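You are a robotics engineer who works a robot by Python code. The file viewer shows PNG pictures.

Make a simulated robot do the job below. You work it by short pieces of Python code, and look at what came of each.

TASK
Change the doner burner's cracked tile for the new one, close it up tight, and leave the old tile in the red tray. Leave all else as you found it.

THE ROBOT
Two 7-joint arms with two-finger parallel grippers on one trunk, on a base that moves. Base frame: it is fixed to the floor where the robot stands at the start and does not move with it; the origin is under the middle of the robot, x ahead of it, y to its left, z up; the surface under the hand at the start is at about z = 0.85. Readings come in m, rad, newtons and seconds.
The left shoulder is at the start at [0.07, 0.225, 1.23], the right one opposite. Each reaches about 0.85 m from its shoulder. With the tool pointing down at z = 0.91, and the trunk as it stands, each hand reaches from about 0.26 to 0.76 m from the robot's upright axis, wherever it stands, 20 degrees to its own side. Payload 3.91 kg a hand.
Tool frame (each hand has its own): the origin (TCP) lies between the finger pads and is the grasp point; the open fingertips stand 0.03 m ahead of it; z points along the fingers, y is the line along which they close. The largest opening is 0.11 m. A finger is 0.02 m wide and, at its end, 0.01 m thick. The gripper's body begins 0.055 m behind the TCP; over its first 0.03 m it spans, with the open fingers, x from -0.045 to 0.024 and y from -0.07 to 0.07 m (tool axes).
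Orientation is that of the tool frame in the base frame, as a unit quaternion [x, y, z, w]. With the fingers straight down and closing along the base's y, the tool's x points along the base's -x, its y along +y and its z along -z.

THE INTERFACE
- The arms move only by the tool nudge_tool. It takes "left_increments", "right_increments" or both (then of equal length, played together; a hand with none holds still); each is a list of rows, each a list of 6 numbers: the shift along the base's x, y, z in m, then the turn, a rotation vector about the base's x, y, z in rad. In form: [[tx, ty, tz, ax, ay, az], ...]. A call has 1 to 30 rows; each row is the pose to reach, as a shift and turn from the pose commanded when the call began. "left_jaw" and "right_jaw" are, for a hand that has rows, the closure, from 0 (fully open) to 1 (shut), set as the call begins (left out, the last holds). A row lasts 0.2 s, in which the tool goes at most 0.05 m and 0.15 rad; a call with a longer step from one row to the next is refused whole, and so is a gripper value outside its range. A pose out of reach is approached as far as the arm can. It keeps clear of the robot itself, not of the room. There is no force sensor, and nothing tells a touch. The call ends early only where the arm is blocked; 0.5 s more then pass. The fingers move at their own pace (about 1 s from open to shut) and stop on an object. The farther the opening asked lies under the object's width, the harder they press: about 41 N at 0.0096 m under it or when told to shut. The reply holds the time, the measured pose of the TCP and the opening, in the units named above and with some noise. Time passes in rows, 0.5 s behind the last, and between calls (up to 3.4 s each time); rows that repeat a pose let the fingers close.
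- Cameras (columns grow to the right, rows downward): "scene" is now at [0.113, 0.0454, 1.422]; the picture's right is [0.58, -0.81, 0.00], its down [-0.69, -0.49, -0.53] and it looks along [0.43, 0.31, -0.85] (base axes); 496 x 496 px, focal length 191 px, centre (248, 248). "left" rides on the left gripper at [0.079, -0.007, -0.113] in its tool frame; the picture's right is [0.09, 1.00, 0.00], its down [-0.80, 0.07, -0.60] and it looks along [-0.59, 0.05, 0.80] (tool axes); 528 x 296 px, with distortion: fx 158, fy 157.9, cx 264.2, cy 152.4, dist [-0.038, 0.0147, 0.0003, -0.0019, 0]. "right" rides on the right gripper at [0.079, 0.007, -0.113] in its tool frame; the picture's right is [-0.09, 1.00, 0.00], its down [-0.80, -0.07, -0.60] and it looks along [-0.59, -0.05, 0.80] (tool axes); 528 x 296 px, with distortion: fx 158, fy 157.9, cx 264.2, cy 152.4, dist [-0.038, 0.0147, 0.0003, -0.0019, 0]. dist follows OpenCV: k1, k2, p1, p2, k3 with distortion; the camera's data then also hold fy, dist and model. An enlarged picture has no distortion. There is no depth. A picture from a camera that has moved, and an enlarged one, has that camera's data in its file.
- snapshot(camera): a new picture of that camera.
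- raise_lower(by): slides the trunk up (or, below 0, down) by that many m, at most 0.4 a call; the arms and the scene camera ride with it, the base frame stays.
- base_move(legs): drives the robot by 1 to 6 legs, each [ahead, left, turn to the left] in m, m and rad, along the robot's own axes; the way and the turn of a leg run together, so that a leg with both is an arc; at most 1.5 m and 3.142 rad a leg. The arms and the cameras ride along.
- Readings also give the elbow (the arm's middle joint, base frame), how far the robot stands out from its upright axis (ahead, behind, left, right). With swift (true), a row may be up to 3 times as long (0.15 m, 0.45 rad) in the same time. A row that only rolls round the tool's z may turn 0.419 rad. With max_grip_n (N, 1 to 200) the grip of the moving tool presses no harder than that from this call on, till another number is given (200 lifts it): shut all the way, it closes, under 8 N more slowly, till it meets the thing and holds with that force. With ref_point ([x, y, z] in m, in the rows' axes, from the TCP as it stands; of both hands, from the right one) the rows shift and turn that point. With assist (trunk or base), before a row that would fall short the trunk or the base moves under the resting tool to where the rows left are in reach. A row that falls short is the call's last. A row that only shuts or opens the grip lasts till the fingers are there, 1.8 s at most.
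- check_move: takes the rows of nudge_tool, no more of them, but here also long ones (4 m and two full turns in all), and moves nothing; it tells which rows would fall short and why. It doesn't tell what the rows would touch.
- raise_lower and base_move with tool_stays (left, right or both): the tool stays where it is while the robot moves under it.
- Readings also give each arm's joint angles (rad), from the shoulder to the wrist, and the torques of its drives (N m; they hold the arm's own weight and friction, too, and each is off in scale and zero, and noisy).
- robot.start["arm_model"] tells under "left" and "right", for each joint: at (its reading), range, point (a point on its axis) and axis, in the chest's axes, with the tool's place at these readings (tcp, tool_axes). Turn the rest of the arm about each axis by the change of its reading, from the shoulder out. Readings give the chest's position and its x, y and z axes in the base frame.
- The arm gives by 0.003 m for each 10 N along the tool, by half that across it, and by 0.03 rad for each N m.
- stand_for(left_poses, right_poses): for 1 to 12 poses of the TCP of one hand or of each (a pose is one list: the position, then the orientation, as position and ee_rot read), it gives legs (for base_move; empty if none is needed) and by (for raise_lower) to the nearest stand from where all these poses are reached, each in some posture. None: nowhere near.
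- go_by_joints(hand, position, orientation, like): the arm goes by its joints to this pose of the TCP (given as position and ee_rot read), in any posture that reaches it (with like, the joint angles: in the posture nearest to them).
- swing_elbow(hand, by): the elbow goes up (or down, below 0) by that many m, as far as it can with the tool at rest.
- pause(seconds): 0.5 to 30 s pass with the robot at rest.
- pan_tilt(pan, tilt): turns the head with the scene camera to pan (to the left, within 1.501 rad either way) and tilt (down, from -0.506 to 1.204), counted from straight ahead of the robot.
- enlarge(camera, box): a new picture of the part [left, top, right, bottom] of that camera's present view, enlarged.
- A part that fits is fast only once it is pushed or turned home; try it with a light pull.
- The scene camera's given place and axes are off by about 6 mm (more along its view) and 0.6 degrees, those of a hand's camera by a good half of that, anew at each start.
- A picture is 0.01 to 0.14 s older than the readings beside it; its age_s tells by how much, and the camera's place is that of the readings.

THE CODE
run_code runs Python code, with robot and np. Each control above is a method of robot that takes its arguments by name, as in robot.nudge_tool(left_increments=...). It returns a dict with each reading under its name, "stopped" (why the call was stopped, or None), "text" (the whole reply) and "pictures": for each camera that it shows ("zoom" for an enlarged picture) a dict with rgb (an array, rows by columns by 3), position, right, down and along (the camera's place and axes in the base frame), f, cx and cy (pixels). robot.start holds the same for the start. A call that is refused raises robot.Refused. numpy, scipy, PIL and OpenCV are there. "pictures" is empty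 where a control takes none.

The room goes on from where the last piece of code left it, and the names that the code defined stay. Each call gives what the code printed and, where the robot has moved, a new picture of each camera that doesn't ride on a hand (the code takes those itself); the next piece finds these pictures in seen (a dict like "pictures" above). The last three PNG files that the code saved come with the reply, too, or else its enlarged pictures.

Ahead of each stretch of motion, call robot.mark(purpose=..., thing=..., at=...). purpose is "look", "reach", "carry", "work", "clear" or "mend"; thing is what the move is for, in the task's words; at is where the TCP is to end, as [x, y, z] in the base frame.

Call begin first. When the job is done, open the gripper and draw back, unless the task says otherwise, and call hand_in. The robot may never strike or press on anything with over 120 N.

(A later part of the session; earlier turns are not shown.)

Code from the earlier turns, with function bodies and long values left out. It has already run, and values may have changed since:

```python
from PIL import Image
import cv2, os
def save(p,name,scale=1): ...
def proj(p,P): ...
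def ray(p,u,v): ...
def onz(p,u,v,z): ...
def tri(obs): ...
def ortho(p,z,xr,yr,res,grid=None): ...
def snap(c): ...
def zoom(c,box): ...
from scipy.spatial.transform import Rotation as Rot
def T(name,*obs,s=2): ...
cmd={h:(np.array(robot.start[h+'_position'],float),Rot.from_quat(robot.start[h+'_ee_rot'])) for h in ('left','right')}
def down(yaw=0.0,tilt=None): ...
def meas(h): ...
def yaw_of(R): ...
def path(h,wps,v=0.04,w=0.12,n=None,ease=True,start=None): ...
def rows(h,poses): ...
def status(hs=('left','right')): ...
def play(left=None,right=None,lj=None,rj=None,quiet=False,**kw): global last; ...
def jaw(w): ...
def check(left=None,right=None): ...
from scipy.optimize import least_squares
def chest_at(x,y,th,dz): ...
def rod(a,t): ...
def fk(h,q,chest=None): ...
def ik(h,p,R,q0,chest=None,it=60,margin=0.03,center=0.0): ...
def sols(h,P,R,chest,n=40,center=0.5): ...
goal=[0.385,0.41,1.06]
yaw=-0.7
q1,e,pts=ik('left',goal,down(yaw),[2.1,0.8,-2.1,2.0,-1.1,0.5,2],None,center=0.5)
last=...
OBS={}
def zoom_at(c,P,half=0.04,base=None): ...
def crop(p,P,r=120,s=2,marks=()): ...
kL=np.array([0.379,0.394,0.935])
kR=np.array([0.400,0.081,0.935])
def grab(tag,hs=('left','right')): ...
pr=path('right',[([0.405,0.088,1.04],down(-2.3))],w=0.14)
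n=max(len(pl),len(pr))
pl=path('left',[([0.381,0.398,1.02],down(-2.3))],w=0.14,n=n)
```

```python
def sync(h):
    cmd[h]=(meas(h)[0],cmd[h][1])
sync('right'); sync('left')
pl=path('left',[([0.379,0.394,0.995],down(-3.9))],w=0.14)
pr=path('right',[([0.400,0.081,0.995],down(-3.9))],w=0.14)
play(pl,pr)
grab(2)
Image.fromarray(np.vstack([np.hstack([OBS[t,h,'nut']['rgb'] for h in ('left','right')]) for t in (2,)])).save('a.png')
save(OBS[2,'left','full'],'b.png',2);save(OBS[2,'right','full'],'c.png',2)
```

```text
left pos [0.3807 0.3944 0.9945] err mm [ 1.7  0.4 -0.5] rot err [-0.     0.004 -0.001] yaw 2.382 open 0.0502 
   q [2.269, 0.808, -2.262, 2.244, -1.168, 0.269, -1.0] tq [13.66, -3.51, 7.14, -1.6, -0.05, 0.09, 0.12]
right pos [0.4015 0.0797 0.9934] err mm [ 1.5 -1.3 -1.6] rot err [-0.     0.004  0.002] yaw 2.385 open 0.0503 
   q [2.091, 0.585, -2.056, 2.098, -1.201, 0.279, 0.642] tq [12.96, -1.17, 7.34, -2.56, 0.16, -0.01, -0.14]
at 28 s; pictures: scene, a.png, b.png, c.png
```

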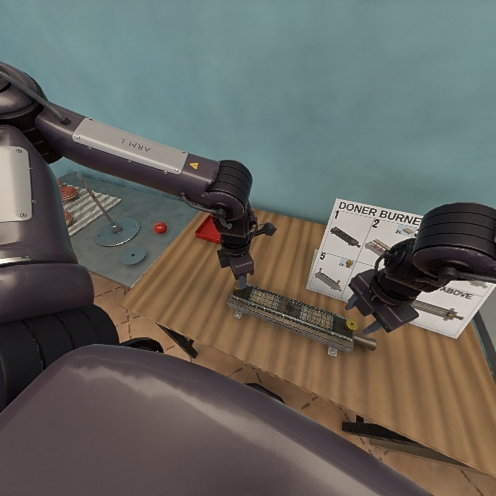

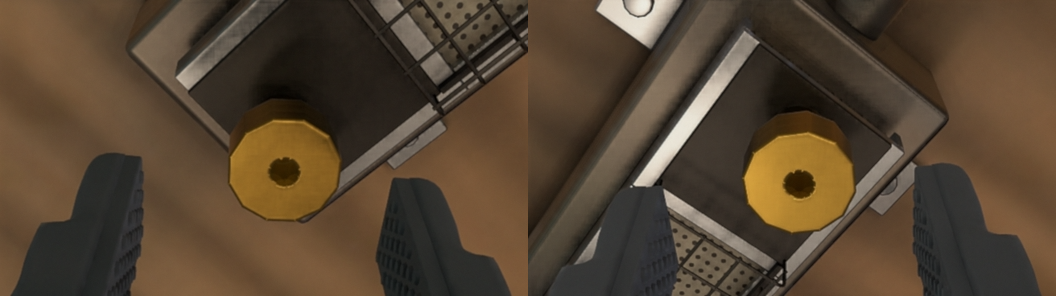

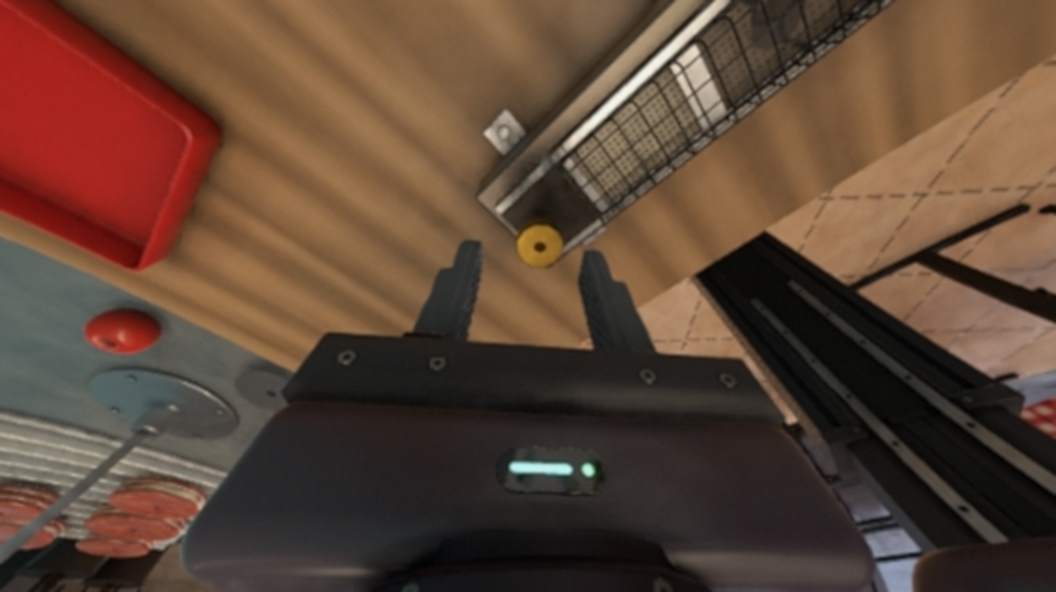

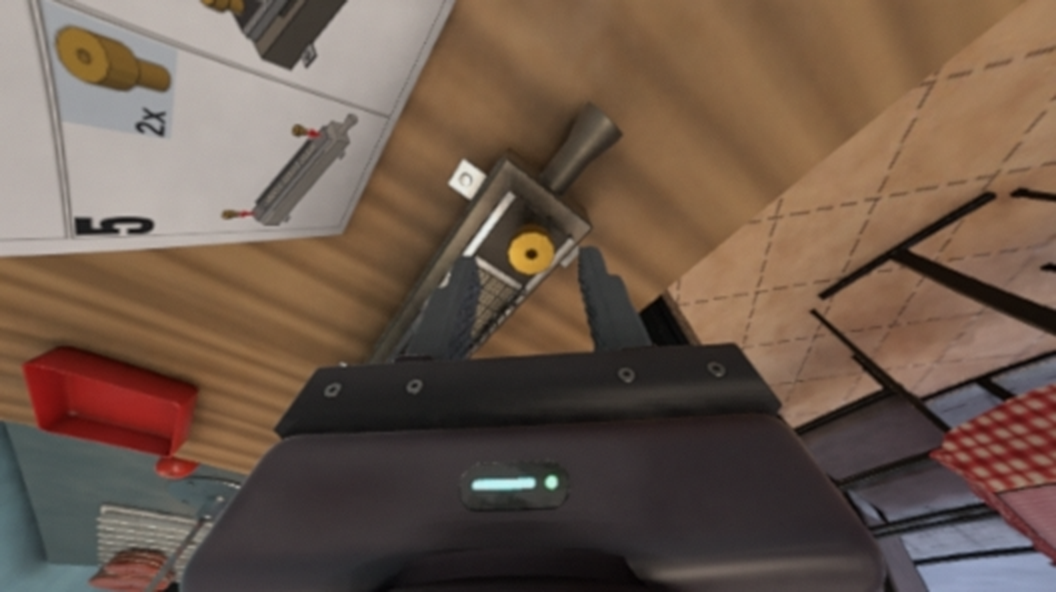

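```python
def hole(p,P,rad=0.007):
    im=np.asarray(p['rgb']).astype(np.float32); uv=proj(p,P); d=np.linalg.norm(np.asarray(P)-p['position'])
    hsv=cv2.cvtColor(im.astype(np.uint8),cv2.COLOR_RGB2HSV)
    m=((hsv[...,0]>14)&(hsv[...,0]<32)&(hsv[...,1]>130)).astype(np.uint8)
    n,lab,st,cen=cv2.connectedComponentsWithStats(m); k=1+np.argmax(st[1:,4])
    R=im[...,0]; top=np.percentile(R[lab==k],60)
    b=((R>top*0.68)&(lab==k)).astype(np.uint8); b=cv2.morphologyEx(b,cv2.MORPH_OPEN,np.ones((3,3)))
    cs,hi=cv2.findContours(b,cv2.RETR_CCOMP,cv2.CHAIN_APPROX_NONE)
    inn=[c for c,hh in zip(cs,hi[0]) if hh[3]>=0]; c=max(inn,key=cv2.contourArea)
    M=cv2.moments(cv2.convexHull(c)); return np.array([M['m10']/M['m00']+0.5,M['m01']/M['m00']+0.5])
HO={}
for h,P in (('left',kL),('right',kR)):
    for t in (0,1,2):
        p=OBS[t,h,'nut']; HO[t,h]=hole(p,P); print(h,t,HO[t,h],onz(p,*HO[t,h],0.935))
    print(tri([(OBS[t,h,'nut'],*HO[t,h]) for t in (0,1,2)]))
def az(p,pts):
    out=[]
    for u,v in pts:
        o,d=ray(p,u/2,v/2); out.append(np.arctan2(d[1],d[0]))
    return o[:2],np.array(out)
def inter(a,b):
    (o1,t1),(o2,t2)=a,b; t1=np.angle(np.exp(1j*t1).mean());t2=np.angle(np.exp(1j*t2).mean())
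    d1=np.array([np.cos(t1),np.sin(t1)]);d2=np.array([np.cos(t2),np.sin(t2)])
    s=np.linalg.solve(np.stack([d1,-d2],1),o2-o1); return o1+s[0]*d1
A=OBS[2,'left','full'];B=OBS[1,'right','full']
print('rail +y',inter(az(A,[(755,302),(895,440),(965,510)]),az(B,[(303,287),(175,407),(125,452)])))
print('rail -y',inter(az(A,[(793,285),(928,377),(1015,435)]),az(B,[(333,303),(240,415),(192,470)])))
```

```text
left 0 [256.2397 147.1295] [0.3764 0.3931 0.935 ]
left 1 [261.2849 172.1209] [0.3752 0.3906 0.935 ]
left 2 [284.5498 171.558 ] [0.3721 0.3934 0.935 ]
(array([0.3753, 0.3928, 0.9393]), [0.0014057512554722974, 0.0012704837976106227, 0.001485023300414531])
right 0 [273.0596 151.9061] [0.4004 0.0828 0.935 ]
right 1 [251.6655 179.5393] [0.3926 0.079  0.935 ]
right 2 [271.545  184.0989] [0.3934 0.0866 0.935 ]
(array([0.3978, 0.0832, 0.9473]), [0.0020471895530165753, 0.001360787781141215, 0.0011544047307561526])
rail +y [-0.0606  0.2306]
rail -y [-0.0345  0.1711]
at 28 s; pictures: none, as the robot has not moved
```

```python
def patch(p,P,half=0.025,res=0.00015,grid=None): return ortho(p,P[2],(P[0]-half,P[0]+half),(P[1]-half,P[1]+half),res,grid)
rowsim=[]
for h in ('left','right'):
    ims=[]
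    for t in (0,1,2):
        p=OBS[t,h,'nut']; c=onz(p,*HO[t,h],0.937); im=patch(p,c,0.024)[:320,:320]; ims.append(im)
        # outline radius against angle
        hsv=cv2.cvtColor(im,cv2.COLOR_RGB2HSV); m=((hsv[...,0]>14)&(hsv[...,0]<32)&(hsv[...,1]>150)&(hsv[...,2]>110)).astype(np.float32)
        ang=np.linspace(0,2*np.pi,360,endpoint=False); rr=np.arange(60,140,0.5)
        U=160-np.outer(np.sin(ang),rr); V=160-np.outer(np.cos(ang),rr)
        rad=(60+cv2.remap(m,U.astype(np.float32),V.astype(np.float32),cv2.INTER_LINEAR).sum(1)*0.5)*0.15
        z=(rad*np.exp(-12j*ang)).mean(); print(h,t,'radius mm',np.median(rad),'vertex at deg',np.degrees(-np.angle(z)/12)%30,abs(z))
    rowsim.append(np.hstack(ims))
Image.fromarray(np.vstack(rowsim)).save('a.png')
```

```text
left 0 radius mm 13.2698 vertex at deg 4.0141245804582155 0.09258724632737628
left 1 radius mm 13.319825 vertex at deg 3.8187024363966375 0.09461270702582476
left 2 radius mm 13.15807 vertex at deg 5.277285633824809 0.07922070091010698
right 0 radius mm 13.387501 vertex at deg 3.3028888699322665 0.11428460315268328
right 1 radius mm 13.462501 vertex at deg 3.916730349624507 0.09791321327340359
right 2 radius mm 13.458106 vertex at deg 4.027036770181263 0.09749019109240407
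at 28 s; pictures: a.png
```

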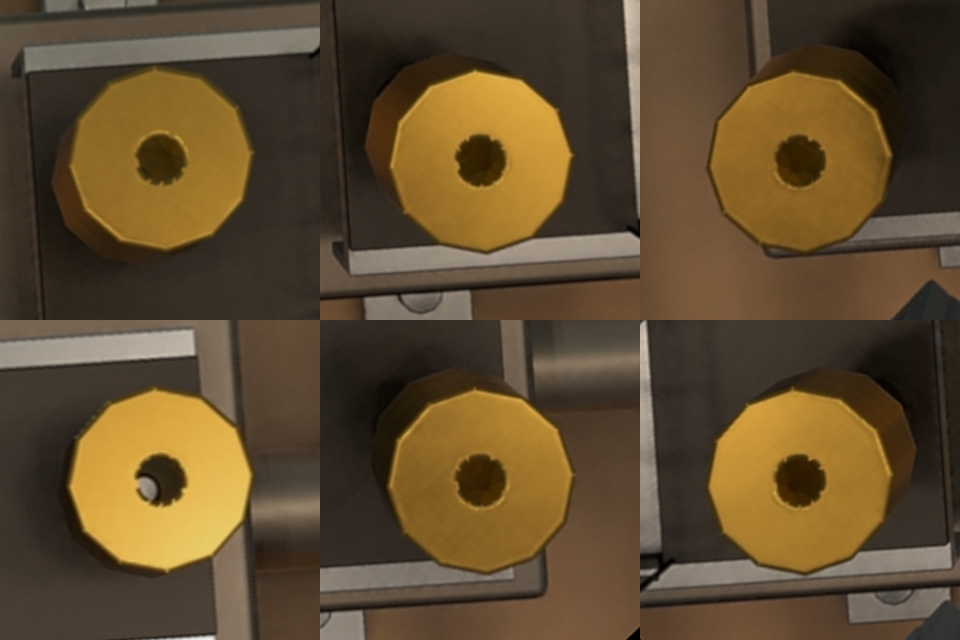

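```python
cmd['left']=(cmd['left'][0]+np.array([0.0016,0,-0.0005]),cmd['left'][1])
cmd['right']=(cmd['right'][0]+np.array([0.0015,-0.0007,-0.001]),cmd['right'][1])
YL0,YL1=np.radians(-311),np.radians(-11); YR0,YR1=np.radians(-341),np.radians(-41)
pr=path('right',[([0.3965,0.083,0.978],down(YR0))],w=0.14)
pl=path('left',[([0.375,0.3928,0.978],down(YL0))],w=0.14,n=len(pr))
play(pl,pr,lj=jaw(0.044),rj=jaw(0.044))
grab(3)
for h,P in (('left',kL),('right',kR)):
    p=OBS[3,h,'nut']; HO[3,h]=hole(p,P); print(h,HO[3,h],onz(p,*HO[3,h],0.935)); print(tri([(OBS[t,h,'nut'],*HO[t,h]) for t in (0,1,2,3)]))
Image.fromarray(np.vstack([np.hstack([OBS[t,h,'nut']['rgb'] for h in ('left','right')]) for t in (3,)])).resize((1584,444)).save('a.png')
save(OBS[3,'left','full'],'b.png',2);save(OBS[3,'right','full'],'c.png',2)
```

```text
left pos [0.3743 0.3917 0.9783] err mm [-0.7 -1.1  0.3] rot err [ 0.    -0.    -0.004] yaw 0.851 open 0.044 
   q [2.231, 0.806, -2.272, 2.258, -1.147, 0.216, -2.517] tq [12.71, -2.38, 6.71, -1.76, 0.1, 0.14, 0.05]
right pos [0.3966 0.0835 0.9792] err mm [0.1 0.5 1.2] rot err [-0.005  0.003  0.002] yaw 0.334 open 0.0435 
   q [1.977, 0.599, -1.972, 2.094, -1.267, 0.206, 2.695] tq [12.33, -0.88, 7.71, -2.39, 0.08, 0.01, -0.05]
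left [ 64.305  140.6022] [0.4154 0.3636 0.935 ]
(array([0.3841, 0.3846, 0.9509]), [0.016106892585580432, 0.01230200205706896, 0.006251844923801607, 0.03283144553615005])
right [280.1168 165.5693] [0.4028 0.0851 0.935 ]
(array([0.3975, 0.0833, 0.9464]), [0.0021507208827312063, 0.0015112121144767786, 0.0009519280661609008, 0.0007245264970060788])
at 32 s; pictures: scene, a.png, b.png, c.png
```

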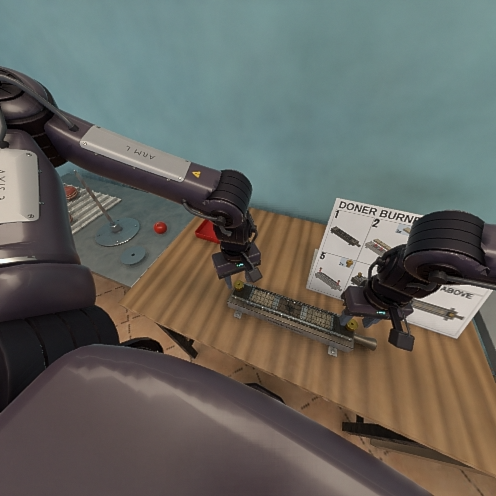

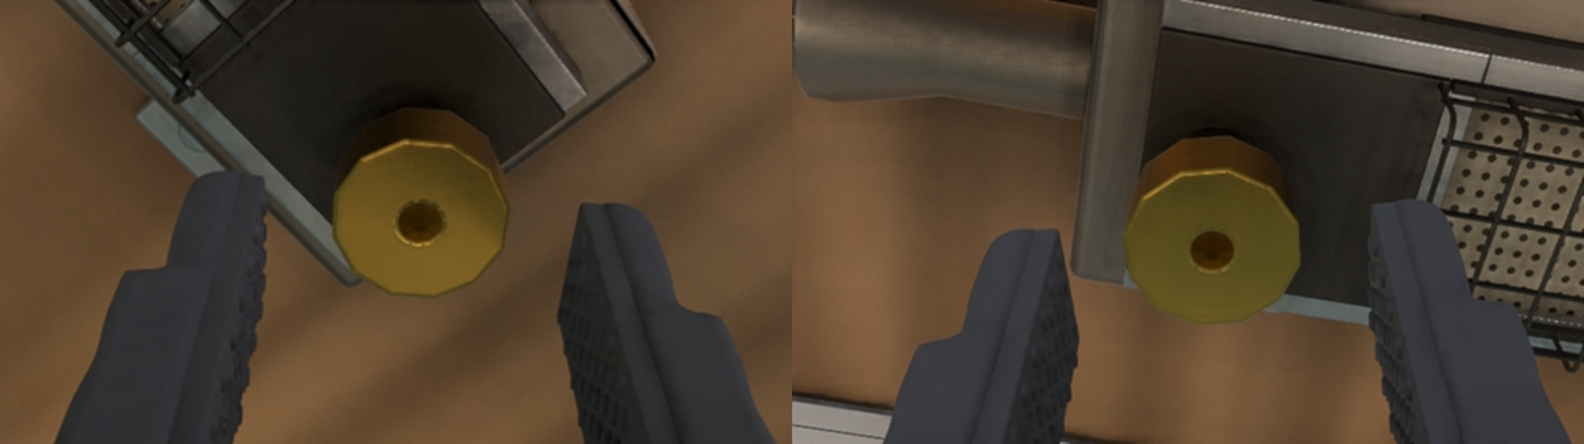

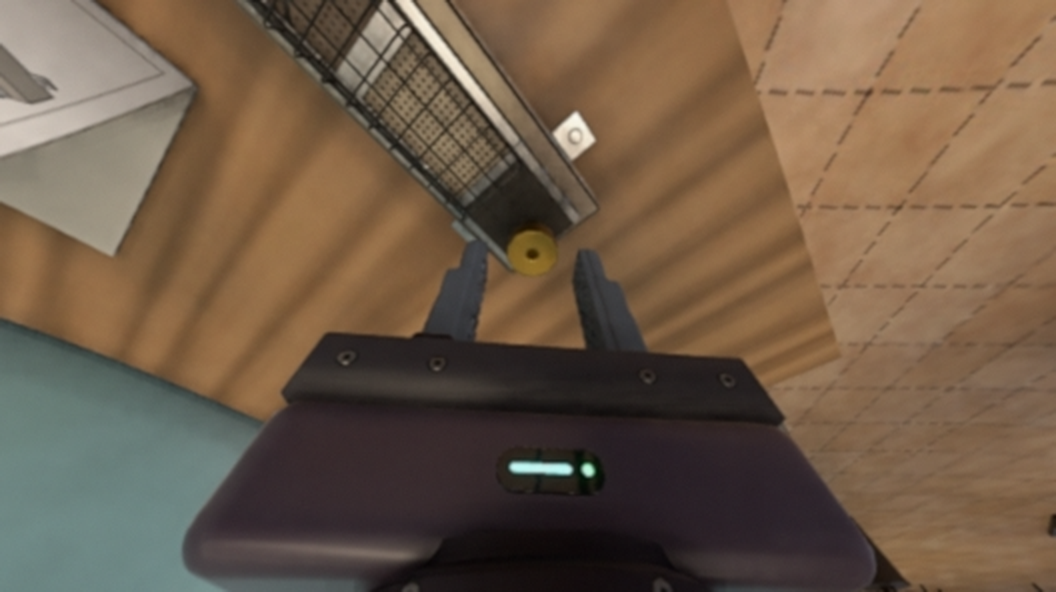

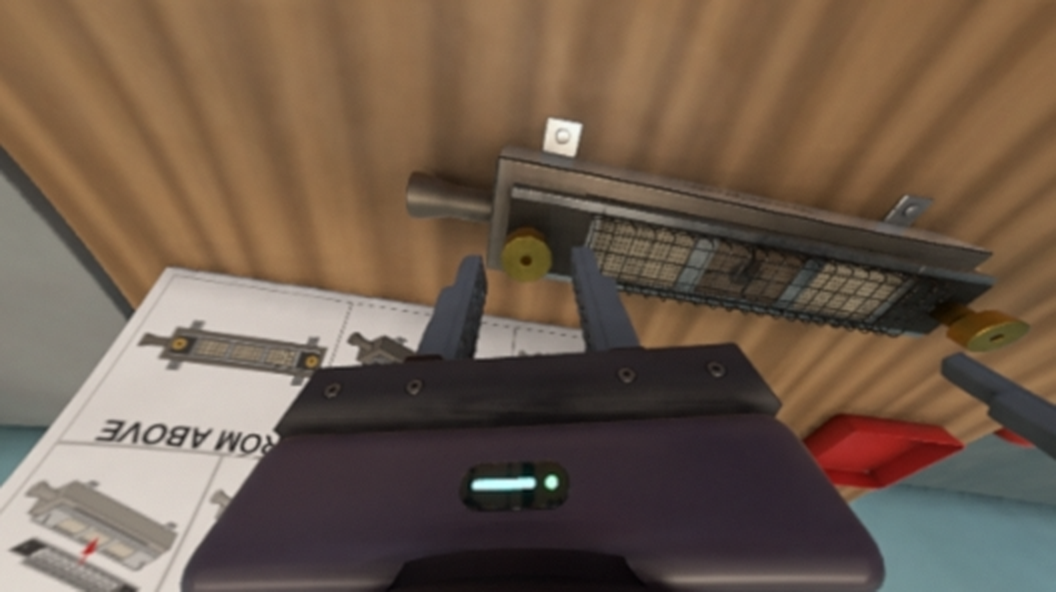

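```python
HO[3,'left']=np.array([280.7,148.7])
FE=dict(sNL=[0.324,0.372,0.849],sFL=[0.428,0.379,0.849],sNR=[0.344,0.091,0.849],sFR=[0.448,0.098,0.849],nL=[0.3753,0.3928,0.937],nR=[0.3975,0.0833,0.937])
for h in ('left','right'):
    for k in FE:
        b=OBS[3,h,'full']; uv=proj(b,FE[k])
        if 10<uv[0]<518 and 5<uv[1]<200: OBS[3,h,k]=zoom_at(h,FE[k],0.02,b)
tiles=[];IDX=[]
for h in ('left','right'):
  for t in range(4):
    for k in ('sNL','sFL','sNR','sFR'):
        p=OBS.get((t,h,k),OBS[t,h,'full']); uv=proj(OBS[t,h,'full'],FE[k])
        if not(3<uv[0]<525 and 3<uv[1]<185): continue
        pn=OBS[t,h,'nut']; un=proj(pn,FE[k])
        if (t,h,k) not in OBS and 25<un[0]<500 and 25<un[1]<270: p=pn
        im=patch(p,np.array(FE[k]),0.02,0.0002)[:200,:200].copy()
        for g in range(0,200,20): im[g,::5]=(0,255,0); im[::5,g]=(0,255,0)
        cv2.putText(im,f'{len(IDX)} {h[0]}{t}{k}',(2,12),0,0.45,(255,255,0),1); tiles.append(im); IDX.append((h,t,k,p))
while len(tiles)%6: tiles.append(np.zeros_like(tiles[0]))
Image.fromarray(np.vstack([np.hstack(tiles[i:i+6]) for i in range(0,len(tiles),6)])).save('a.png')
```

```text
at 32 s; pictures: a.png
```

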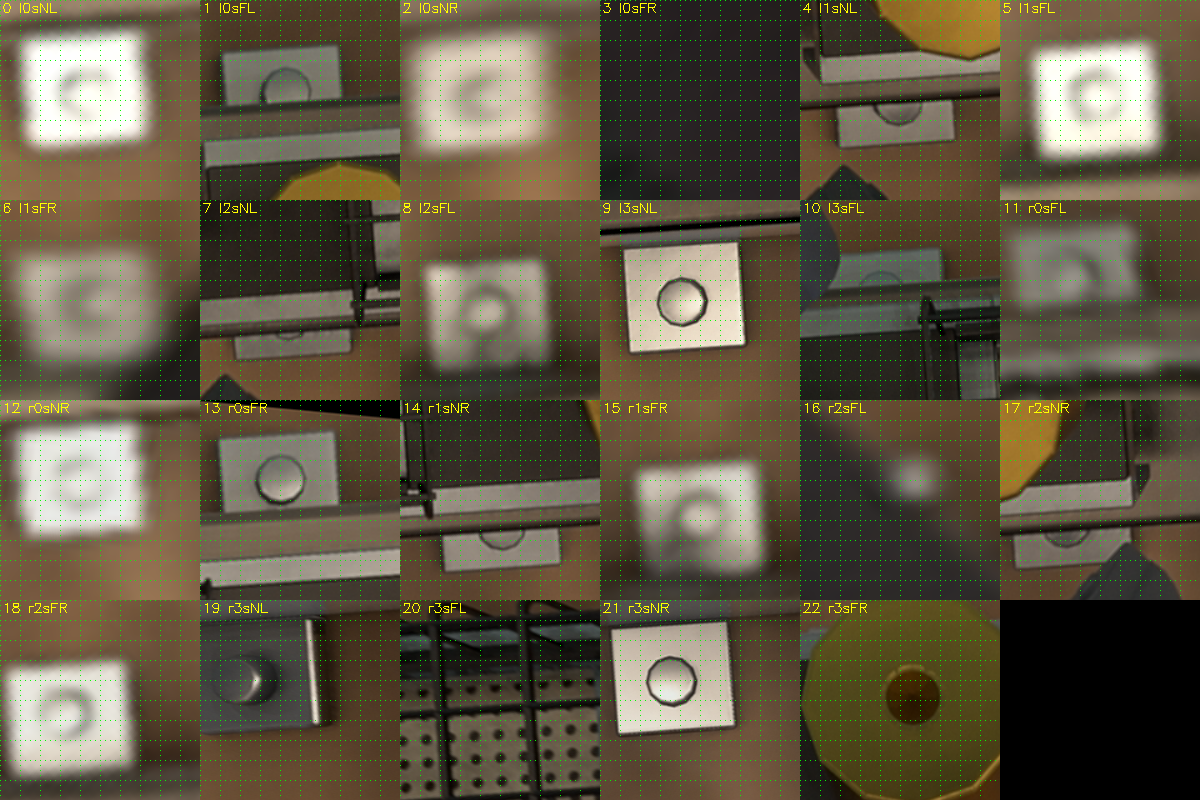

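```python
picks={0:(89,145),1:(80.5,49),2:(85,148),4:(97,143.5),5:(93,46),6:(84,54),7:(93,155.5),8:(84.5,62.5),9:(88,148.5),10:(83,52),11:(71,27),12:(85,133),13:(76,35),14:(103,167),15:(96.5,64),17:(73,164),18:(66,64),19:(54,126),21:(76.5,129.5)}
BO=[]
for i,(u,v) in picks.items():
    h,t,k,p=IDX[i]; P=np.array(FE[k])+np.array([0.02-v*0.0002,0.02-u*0.0002,0]); BO.append((h,t,k,p,proj(p,P),0.0002 if p['f']>200 else 0.0004))
for h,k in (('left','nL'),('right','nR')):
    for t in range(4): BO.append((h,t,k,OBS[t,h,'nut'],HO[t,h],0.00015))
BO.append(('right',3,'nL',OBS[3,'right','full'],np.array([996,338.5])/2,0.001))
CAL={'left':np.zeros(6),'right':np.zeros(6),'scene':np.zeros(6)}
def corr(p,c,w=None):
    M=np.stack([p['right'],p['down'],p['along']],1); q=dict(p)
    M2=M@Rot.from_rotvec(c[3:]).as_matrix(); pos=p['position']+M@c[:3]
    if w is not None:
        Rw=Rot.from_rotvec(w[3:]).as_matrix(); piv=pos+M[:,2]*0.13; M2=Rw@M2; pos=piv+Rw@(pos-piv)+w[:3]
    q['position']=pos; q['right'],q['down'],q['along']=M2.T; return q
keys=list(FE); views=sorted({(o[0],o[1]) for o in BO})
def unpack(x): return {'left':x[:6],'right':x[6:12]},{k:x[12+3*i:15+3*i] for i,k in enumerate(keys)},{v:x[12+3*len(keys)+6*i:][:6] for i,v in enumerate(views)}
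def res(x):
    C,P,W=unpack(x); r=[]
    for h,t,k,p,uv,s in BO:
        q=corr(p,C[h],W[h,t]); d=(P[k]-q['position'])@q['along']; r+=list((proj(q,P[k])-uv)*d/p['f']/s)
    for h in C: r+=list(C[h][:3]/0.0025)+list(C[h][3:]/0.005)
    for v in W: r+=list(W[v][:3]/0.0004)+list(W[v][3:]/0.0015)
    zs_=[P[k][2] for k in keys[:4]]; r+=[(z-np.mean(zs_))/0.0002 for z in zs_]; r.append((P['nL'][2]-P['nR'][2])/0.0003)
    return np.array(r)
x0=np.concatenate([np.zeros(12)]+[FE[k] for k in keys]+[np.zeros(6*len(views))])
sol=least_squares(res,x0,x_scale=0.001); C,P,W=unpack(sol.x); cov=np.linalg.inv(sol.jac.T@sol.jac); sd=np.sqrt(np.diag(cov))
print('cost',sol.cost*2,len(sol.fun)-len(x0)); print(C); print(sd[:12])
for i,k in enumerate(keys): print(k,P[k],sd[12+3*i:15+3*i])
for v in W: print(v,W[v])
CAL.update(C)
```

```text
cost 25.901552032579872 43
{'left': array([-0.0018, -0.0005, -0.0016, -0.0038,  0.003 , -0.0009]), 'right': array([-0.0002, -0.0027, -0.0008,  0.0016,  0.0004, -0.0045])}
[0.0003 0.0011 0.0015 0.0019 0.0013 0.0015 0.0004 0.0012 0.0015 0.0019
 0.0015 0.0014]
sNL [0.3148 0.3735 0.8514] [0.0003 0.0003 0.0019]
sFL [0.4376 0.3819 0.8513] [0.0003 0.0003 0.0019]
sNR [0.3347 0.0935 0.8514] [0.0003 0.0003 0.0019]
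sFR [0.4572 0.1025 0.8513] [0.0003 0.0003 0.0019]
nL [0.375  0.3929 0.9393] [0.0002 0.0002 0.0018]
nR [0.3969 0.0831 0.9393] [0.0002 0.0002 0.0018]
('left', 0) [ 0.0002 -0.0001  0.0001 -0.0009 -0.0002 -0.0005]
('left', 1) [-0.0003  0.0001 -0.0001  0.0002  0.0004  0.0008]
('left', 2) [ 0.0004 -0.0002  0.0001 -0.0008 -0.0008 -0.0004]
('left', 3) [-0.0002  0.0002 -0.0001  0.0013  0.0005  0.0004]
('right', 0) [ 0.0001 -0.      0.0001  0.     -0.0005  0.0002]
('right', 1) [ 0.0004  0.0001 -0.0003  0.0004 -0.0006  0.0004]
('right', 2) [-0.0004  0.0003  0.0003  0.0002  0.0004  0.0002]
('right', 3) [-0.0002 -0.0003 -0.0002 -0.0006  0.0001 -0.0004]
at 32 s; pictures: none, as the robot has not moved
```

```python
nL=P['nL'].copy(); nR=P['nR'].copy(); BA=0.0706
_snap=snap; _zoom=zoom
def snap(c):
    p=_snap(c); q=corr(p,CAL[c]); q['cam']=c; return q
def zoom(c,box):
    p=_zoom(c,box); q=corr(p,CAL[c]); q['cam']=c; return q
def rd(n=4):
    global last
    acc={'left':[],'right':[]}
    for _ in range(n):
        r=robot.snapshot(camera='scene')
        if 'left_position' not in r: return None
        for h in acc: acc[h].append(r[h+'_position'])
    return {h:(np.mean(acc[h],0),np.std(acc[h],0)) for h in acc}
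print(rd())
ZG=0.952
pl=path('left',[([nL[0],nL[1],ZG],down(YL0))],v=0.012); pr=path('right',[([nR[0],nR[1],ZG],down(YR0))],v=0.012)
play(pl,pr)
print(rd())
robot.mark(purpose='work',thing="burner's thumb nuts",at=[float(nR[0]),float(nR[1]),ZG])
play([cmd['left']],[cmd['right']],lj=1,rj=1)
print(rd()); print(last['text'])
grab(4)
Image.fromarray(np.vstack([np.hstack([OBS[t,h,'nut']['rgb'] for h in ('left','right')]) for t in (4,)])).resize((1584,444)).save('a.png')
save(zoom_at('scene',nR,0.06),'b.png',1.5)
```

```text
None
left pos [0.3748 0.3933 0.9522] err mm [-0.2  0.4  0.2] rot err [ 0.    -0.    -0.004] yaw 0.851 open 0.044 
   q [2.114, 0.819, -2.246, 2.234, -1.145, 0.127, -2.534] tq [12.75, -3.23, 7.18, -1.1, 0.08, 0.13, 0.02]
right pos [0.3987 0.0852 0.9557] err mm [1.8 2.1 3.7] rot err [-0.     0.     0.004] yaw 0.336 open 0.0435 
   q [1.923, 0.592, -2.002, 2.072, -1.229, 0.147, 2.676] tq [10.44, -0.48, 5.74, -1.58, 0.42, -0.34, -0.1]
None
left pos [0.3747 0.3911 0.9522] err mm [-0.3 -1.8  0.2] rot err [-0.001  0.002  0.001] yaw 0.856 open 0.0272 
   q [2.115, 0.819, -2.246, 2.238, -1.148, 0.129, -2.532] tq [14.06, -3.33, 8.19, -1.72, 0.19, -0.02, 0.2]
right pos [0.3986 0.0837 0.9519] err mm [ 1.7  0.6 -0.1] rot err [-0.004  0.001  0.004] yaw 0.336 open 0.027 
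   q [1.916, 0.588, -2.007, 2.073, -1.229, 0.134, 2.677] tq [12.28, -1.96, 7.92, -0.28, 0.43, 0.74, -0.05]
None
time: 34.4
left_position: [0.3747, 0.3911, 0.9522]
left_ee_rot: [-0.415, 0.91, 0.0, -0.001]
left_opening: 0.0272
left_joint angles: [2.115, 0.819, -2.246, 2.238, -1.148, 0.129, -2.532]
left_joint torques: [14.06, -3.33, 8.19, -1.72, 0.19, -0.02, 0.2]
left_elbow: [0.2646, 0.6333, 1.3305]
right_position: [0.3986, 0.0837, 0.9519]
right_ee_rot: [-0.167, 0.986, -0.002, -0.001]
right_opening: 0.027
right_joint angles: [1.916, 0.588, -2.007, 2.073, -1.229, 0.134, 2.677]
right_joint torques: [12.28, -1.96, 7.92, -0.28, 0.43, 0.74, -0.05]
right_elbow: [0.3164, -0.1766, 1.3093]
left joints allow a turn about the tool's z of: [0.524, -5.585]
right joints allow a turn about the tool's z of: [0.349, -5.76]
trunk travel left (down, up): [-0.726, 0.214]
robot x, y, heading: [0.0014, 0.2042, -0.0]
stands out: [0.446, 0.265, 0.51, 0.45]
chest position: [0.0052, 0.2011, 1.2306]
chest axes: [[1.0, -0.0036, -0.0043], [0.0036, 1.0, -0.0002], [0.0043, 0.0001, 1.0]]
head pan, tilt: [0.449, 0.85]
at 34 s; pictures: scene, a.png, b.png
```

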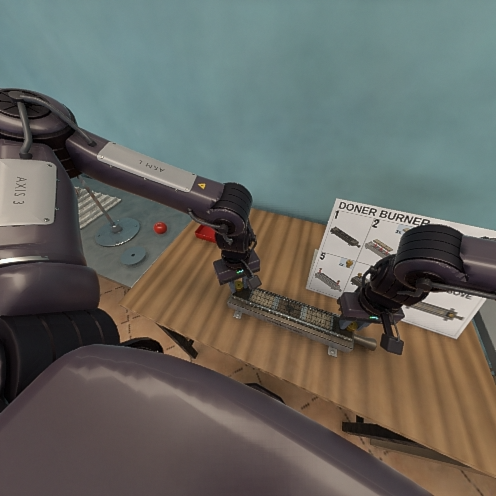

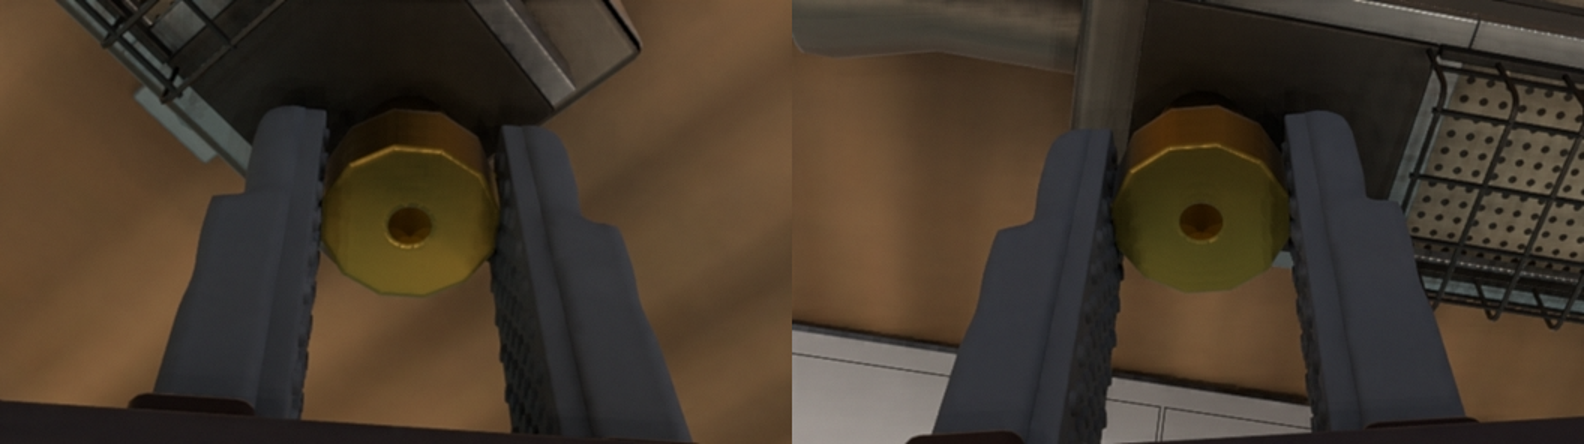

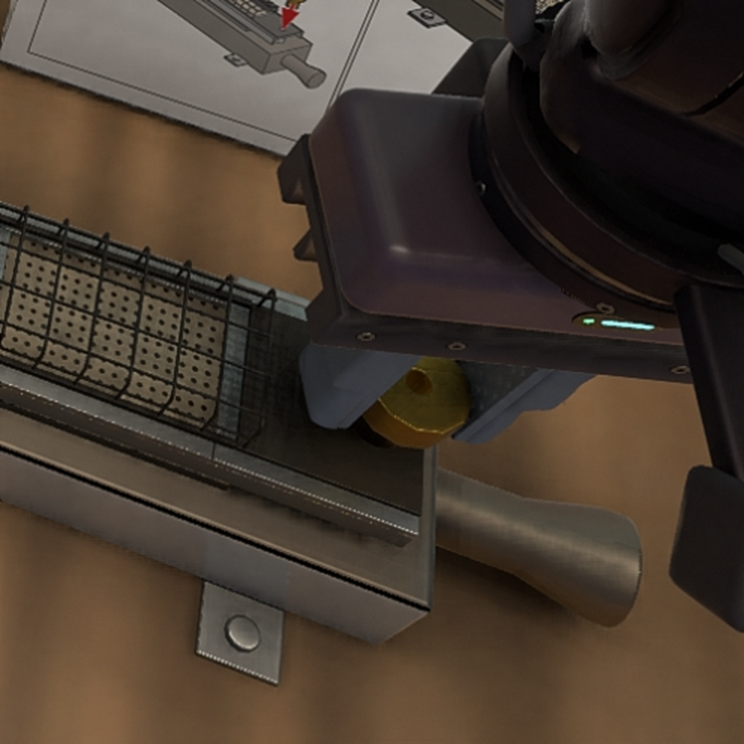

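```python
for h,(u,v) in (('left',(409,227)),('right',(1201-792,222))):
    p=OBS[4,h,'nut']; X=onz(p,u/1.5,v/1.5,0.9393); tp,tR=meas(h); print(h,X,'in tool',tR.inv().apply(X-tp))
def C_(p,h): return p if 'along' in p and p.get('_c') else corr(p,CAL[h])
Rb=Rot.from_rotvec([0,0,BA]); BC=(nL+nR)/2; BC[2]=0
def B(x,y,z): return BC+Rb.apply([x,y,0])+np.array([0,0,z])
def toB(Pw): return Rb.inv().apply(np.asarray(Pw)-BC)
def bortho(p,z,xr,yr,res,grid=0.01):
    xs=np.arange(xr[1],xr[0],-res)-res/2; ys=np.arange(yr[1],yr[0],-res)-res/2
    X,Y=np.meshgrid(xs,ys,indexing='ij'); Pw=(Rb.apply(np.stack([X,Y,np.full_like(X,z)],-1).reshape(-1,3))+BC).reshape(X.shape+(3,))
    uv=(proj(p,Pw)-0.5).astype(np.float32)
    im=cv2.remap(np.asarray(p['rgb']).astype(np.uint8),uv[...,0],uv[...,1],cv2.INTER_CUBIC).copy()
    if grid:
        for x in np.arange(np.ceil(xr[0]/grid)*grid,xr[1],grid):
            i=int((xr[1]-x)/res)
            if i<im.shape[0]: im[i,::8]=(0,255,0); cv2.putText(im,f'{x*1000:.0f}',(2,i-2),0,0.35,(0,255,255),1)
        for y in np.arange(np.ceil(yr[0]/grid)*grid,yr[1],grid):
            j=int((yr[1]-y)/res)
            if j<im.shape[1]: im[::8,j]=(0,255,0); cv2.putText(im,f'{y*1000:.0f}',(j+2,10),0,0.35,(0,255,255),1)
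    return im
ims=[bortho(corr(OBS[t,'right','nut'],CAL['right']),0.905,(-0.045,0.045),(-0.185,-0.085),0.0002)[:450,:500] for t in range(4)]
Image.fromarray(np.vstack([np.hstack(ims[:2]),np.hstack(ims[2:])])).save('a.png')
zs2=zoom_at('scene',B(0,0,0.9),0.12); save(zs2,'b.png',2)
zr2=zoom('right',[280,80,528,200]); save(zr2,'c.png',2)
```

```text
left [0.3757 0.3926 0.9393] in tool [-0.0018  0.0002  0.0129]
right [0.3963 0.082  0.9393] in tool [ 0.0027 -0.0008  0.0126]
at 34 s; pictures: a.png, b.png, c.png
```

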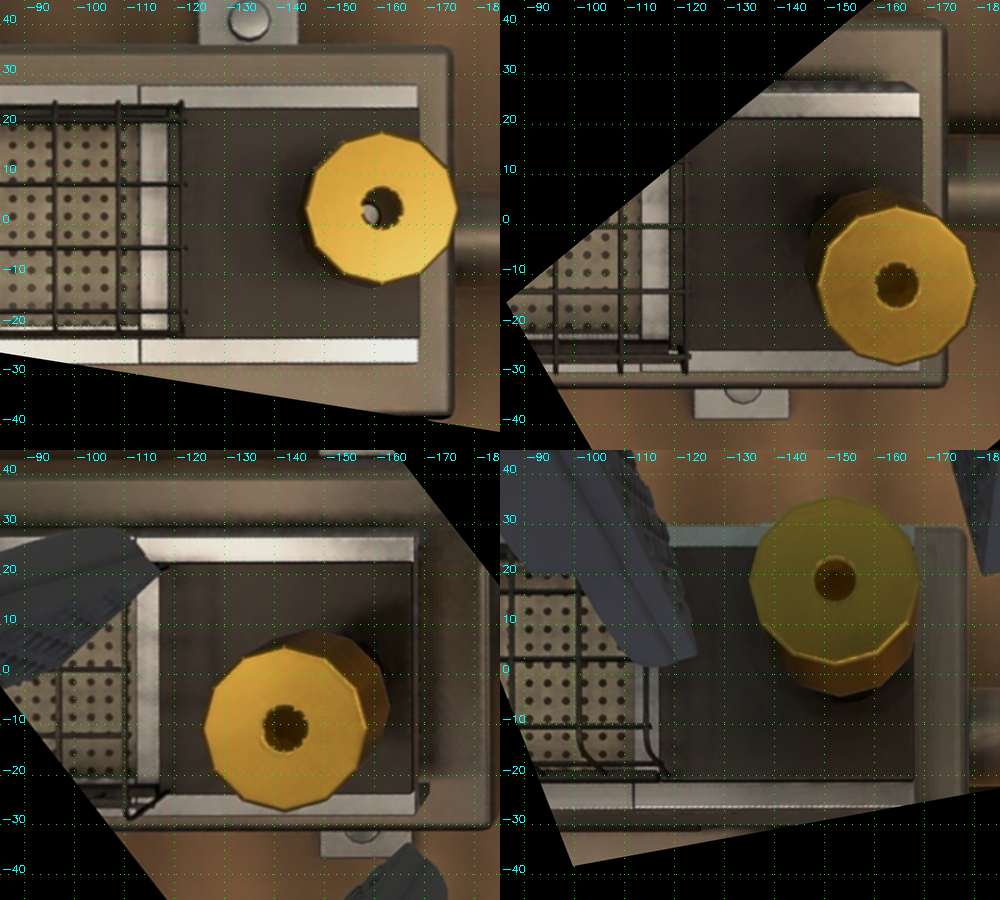

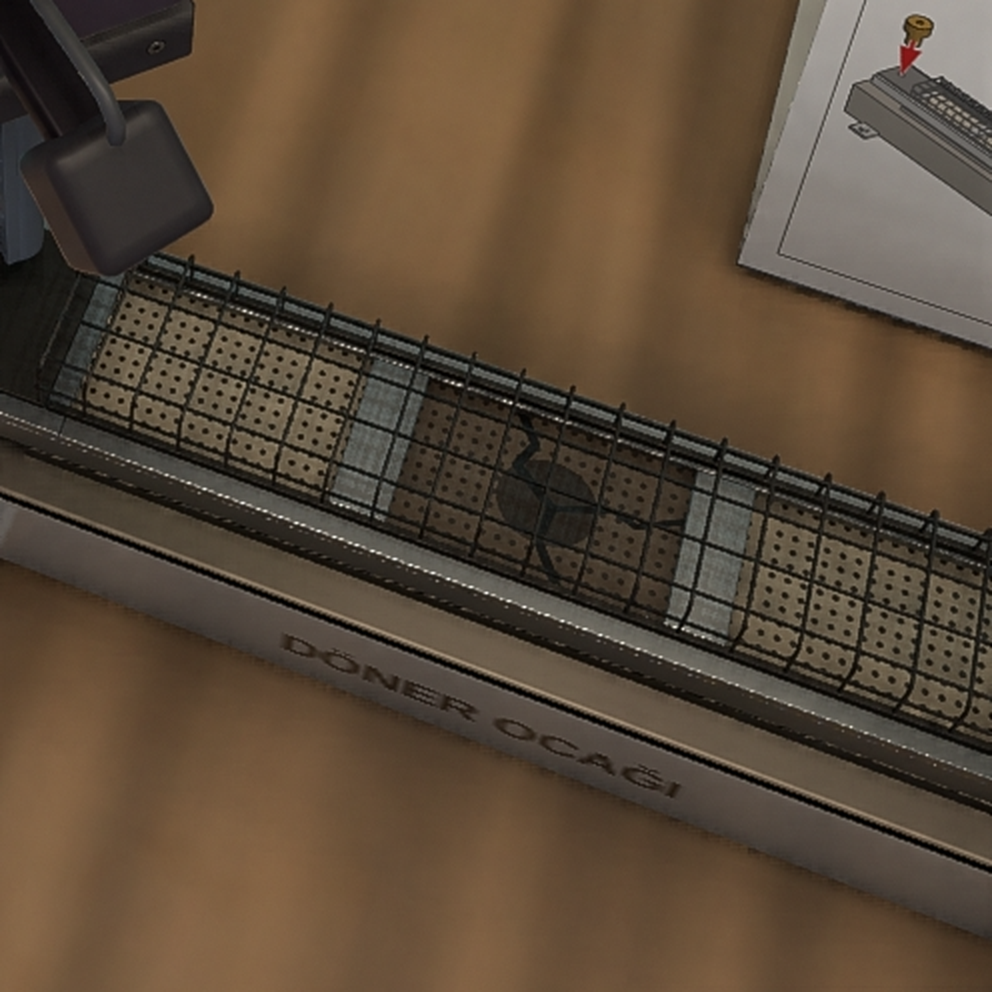

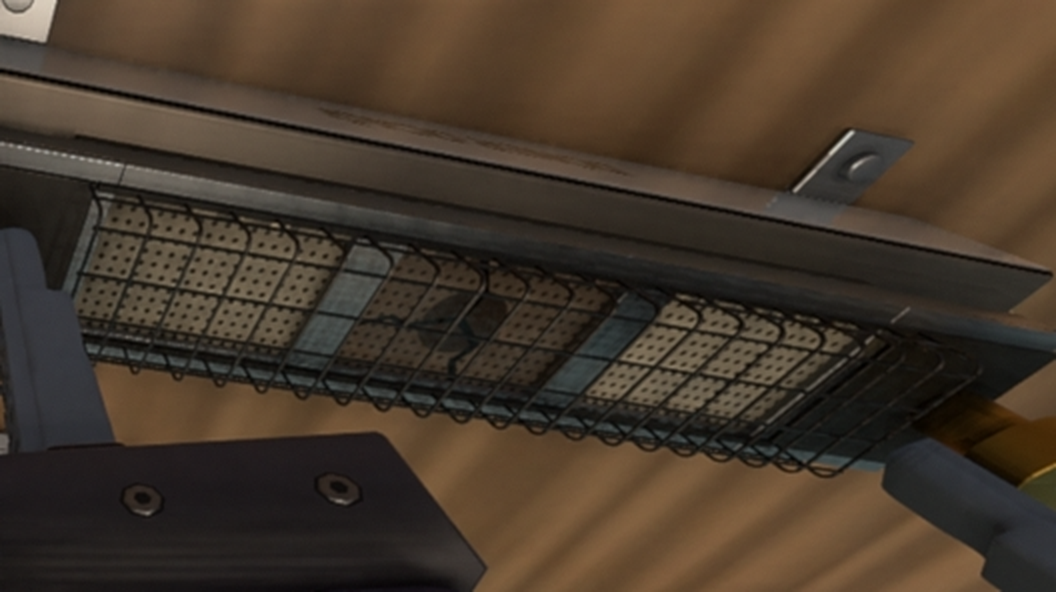

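```python
def turn(h,c,off,y0,y1,z0,z1,n):
    vel=np.minimum(1,np.minimum(np.arange(1,n+1),np.arange(n,0,-1))/2.0); t=np.cumsum(vel)/vel.sum()
    out=[]
    for s in t:
        R=down(y0+(y1-y0)*s); p=np.array([c[0],c[1],z0+(z1-z0)*s])-R.apply([off,0,0]); out.append((p,R))
    return out
d=np.radians(120)
pl=turn('left',nL,-0.0015,YL0,YL0+d,ZG,ZG+0.0008,16); pr=turn('right',nR,0.002,YR0,YR0+d,ZG,ZG+0.0008,16)
play(pl,pr)
def nutview(tag,name='a.png'):
    grab(tag)
    Image.fromarray(np.hstack([OBS[tag,h,'nut']['rgb'] for h in ('left','right')])).resize((1584,444)).save(name)
nutview(5)
```

```text
left pos [0.3743 0.3909 0.9525] err mm [-2.2 -1.7 -0.3] rot err [ 0.001  0.006 -0.006] yaw 2.943 open 0.0272 
   q [1.997, 0.869, -2.094, 2.22, -1.26, 0.108, -0.469] tq [15.68, -1.96, 8.39, -1.65, 0.51, -0.63, 0.17]
right pos [0.3956 0.0844 0.9516] err mm [ 0.2 -0.  -1.2] rot err [-0.001 -0.004 -0.004] yaw 2.422 open 0.027 
   q [2.101, 0.508, -2.208, 2.108, -1.035, 0.215, 0.656] tq [13.58, -0.33, 8.06, -1.95, 0.17, -0.23, -0.08]
at 38 s; pictures: scene, a.png
```

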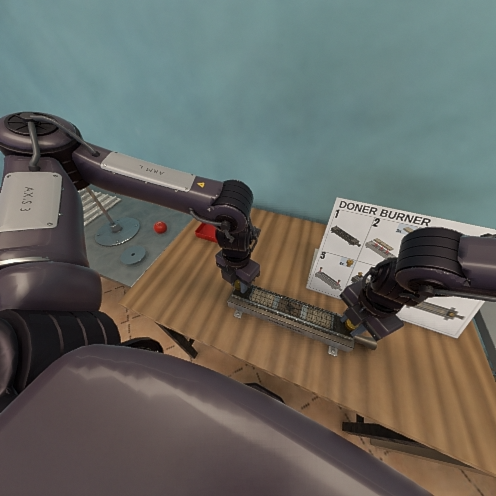

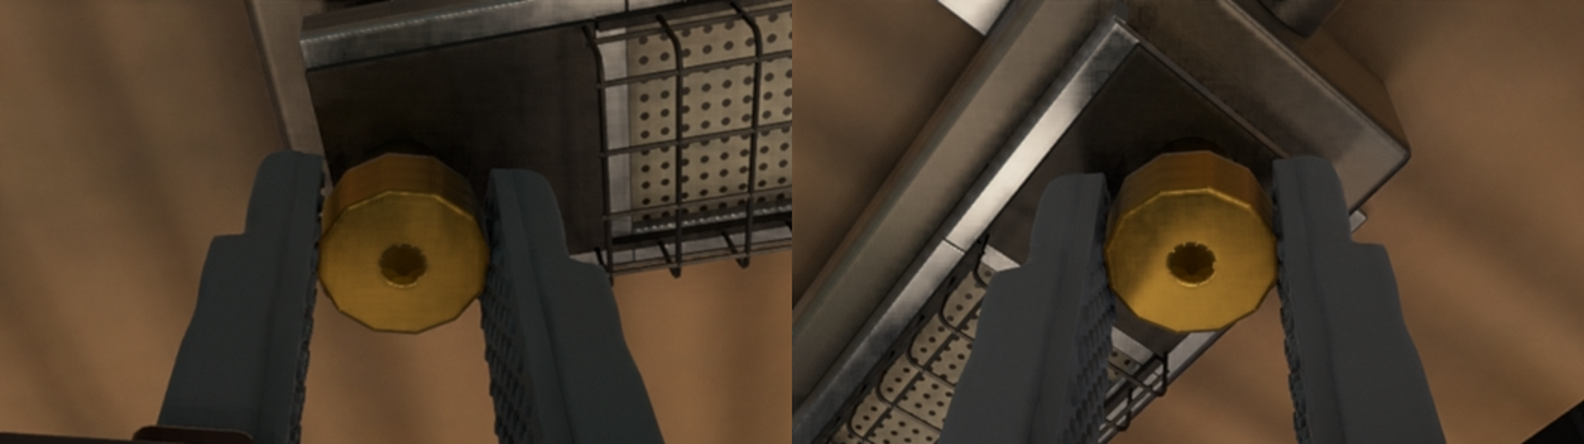

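```python
def nutinfo(tag):
    for h in ('left','right'):
        p=OBS[tag,h,'nut']; tp,tR=meas(h)
        try:
            uv=hole2(p,tp+tR.apply([0,0,0.013])); o,dd=ray(p,*uv); o=tR.inv().apply(o-tp); dd=tR.inv().apply(dd)
            X=o+dd*(0.013-o[2])/dd[2]; print(h,'hole in tool (if 13 mm ahead)',X,'world',tp+tR.apply(X))
        except Exception as e: print(h,'no hole',e)
def hole2(p,Pg):
    im=np.asarray(p['rgb']).astype(np.float32); uv=proj(p,Pg); d=(np.asarray(Pg)-p['position'])@p['along']; r=p['f']*0.0085/d
    yy,xx=np.mgrid[:im.shape[0],:im.shape[1]]; g=cv2.GaussianBlur(im[...,1],(0,0),1)
    for _ in range(3):
        m=((xx+0.5-uv[0])**2+(yy+0.5-uv[1])**2)<r*r; thr=0.68*np.percentile(g[m],70); b=(m&(g<thr)).astype(np.uint8)
        cs,_h=cv2.findContours(b,cv2.RETR_EXTERNAL,cv2.CHAIN_APPROX_NONE); c=max(cs,key=cv2.contourArea); M=cv2.moments(cv2.convexHull(c)); uv=np.array([M['m10']/M['m00']+0.5,M['m01']/M['m00']+0.5])
    return uv
nutinfo(5)
pl=turn('left',nL,-0.001,YL0+d,YL1,ZG+0.0008,ZG+0.003,23); pr=turn('right',nR,0.002,YR0+d,YR1,ZG+0.0008,ZG+0.003,23)
play(pl,pr); nutview(6); nutinfo(6)
save(zoom_at('scene',nR,0.04),'b.png',1.5)
```

```text
left hole in tool (if 13 mm ahead) [ 0.0004 -0.0028  0.013 ] world [0.3751 0.3936 0.9395]
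right hole in tool (if 13 mm ahead) [ 0.0011 -0.0005  0.013 ] world [0.3968 0.084  0.9386]
left pos [0.3743 0.3919 0.953 ] err mm [ 0.2 -1.2 -2. ] rot err [-0.002  0.    -0.002] yaw -0.194 open 0.0272 
   q [1.915, 0.901, -2.007, 2.224, -1.311, 0.065, 2.667] tq [15.67, -0.65, 9.21, -0.41, -0.5, -0.11, 0.16]
right pos [0.3974 0.0818 0.9534] err mm [-1.   0.  -1.6] rot err [-0.002  0.001  0.004] yaw -0.711 open 0.027 
   q [2.136, 0.482, -2.262, 2.105, -0.983, 0.23, -2.485] tq [15.68, 0.41, 8.97, -2.85, 0.8, -0.09, -0.09]
left hole in tool (if 13 mm ahead) [-0.0002  0.0011  0.013 ] world [0.3747 0.3929 0.94  ]
right hole in tool (if 13 mm ahead) [0.0022 0.0007 0.013 ] world [0.3962 0.0838 0.9404]
at 43 s; pictures: scene, a.png, b.png
```

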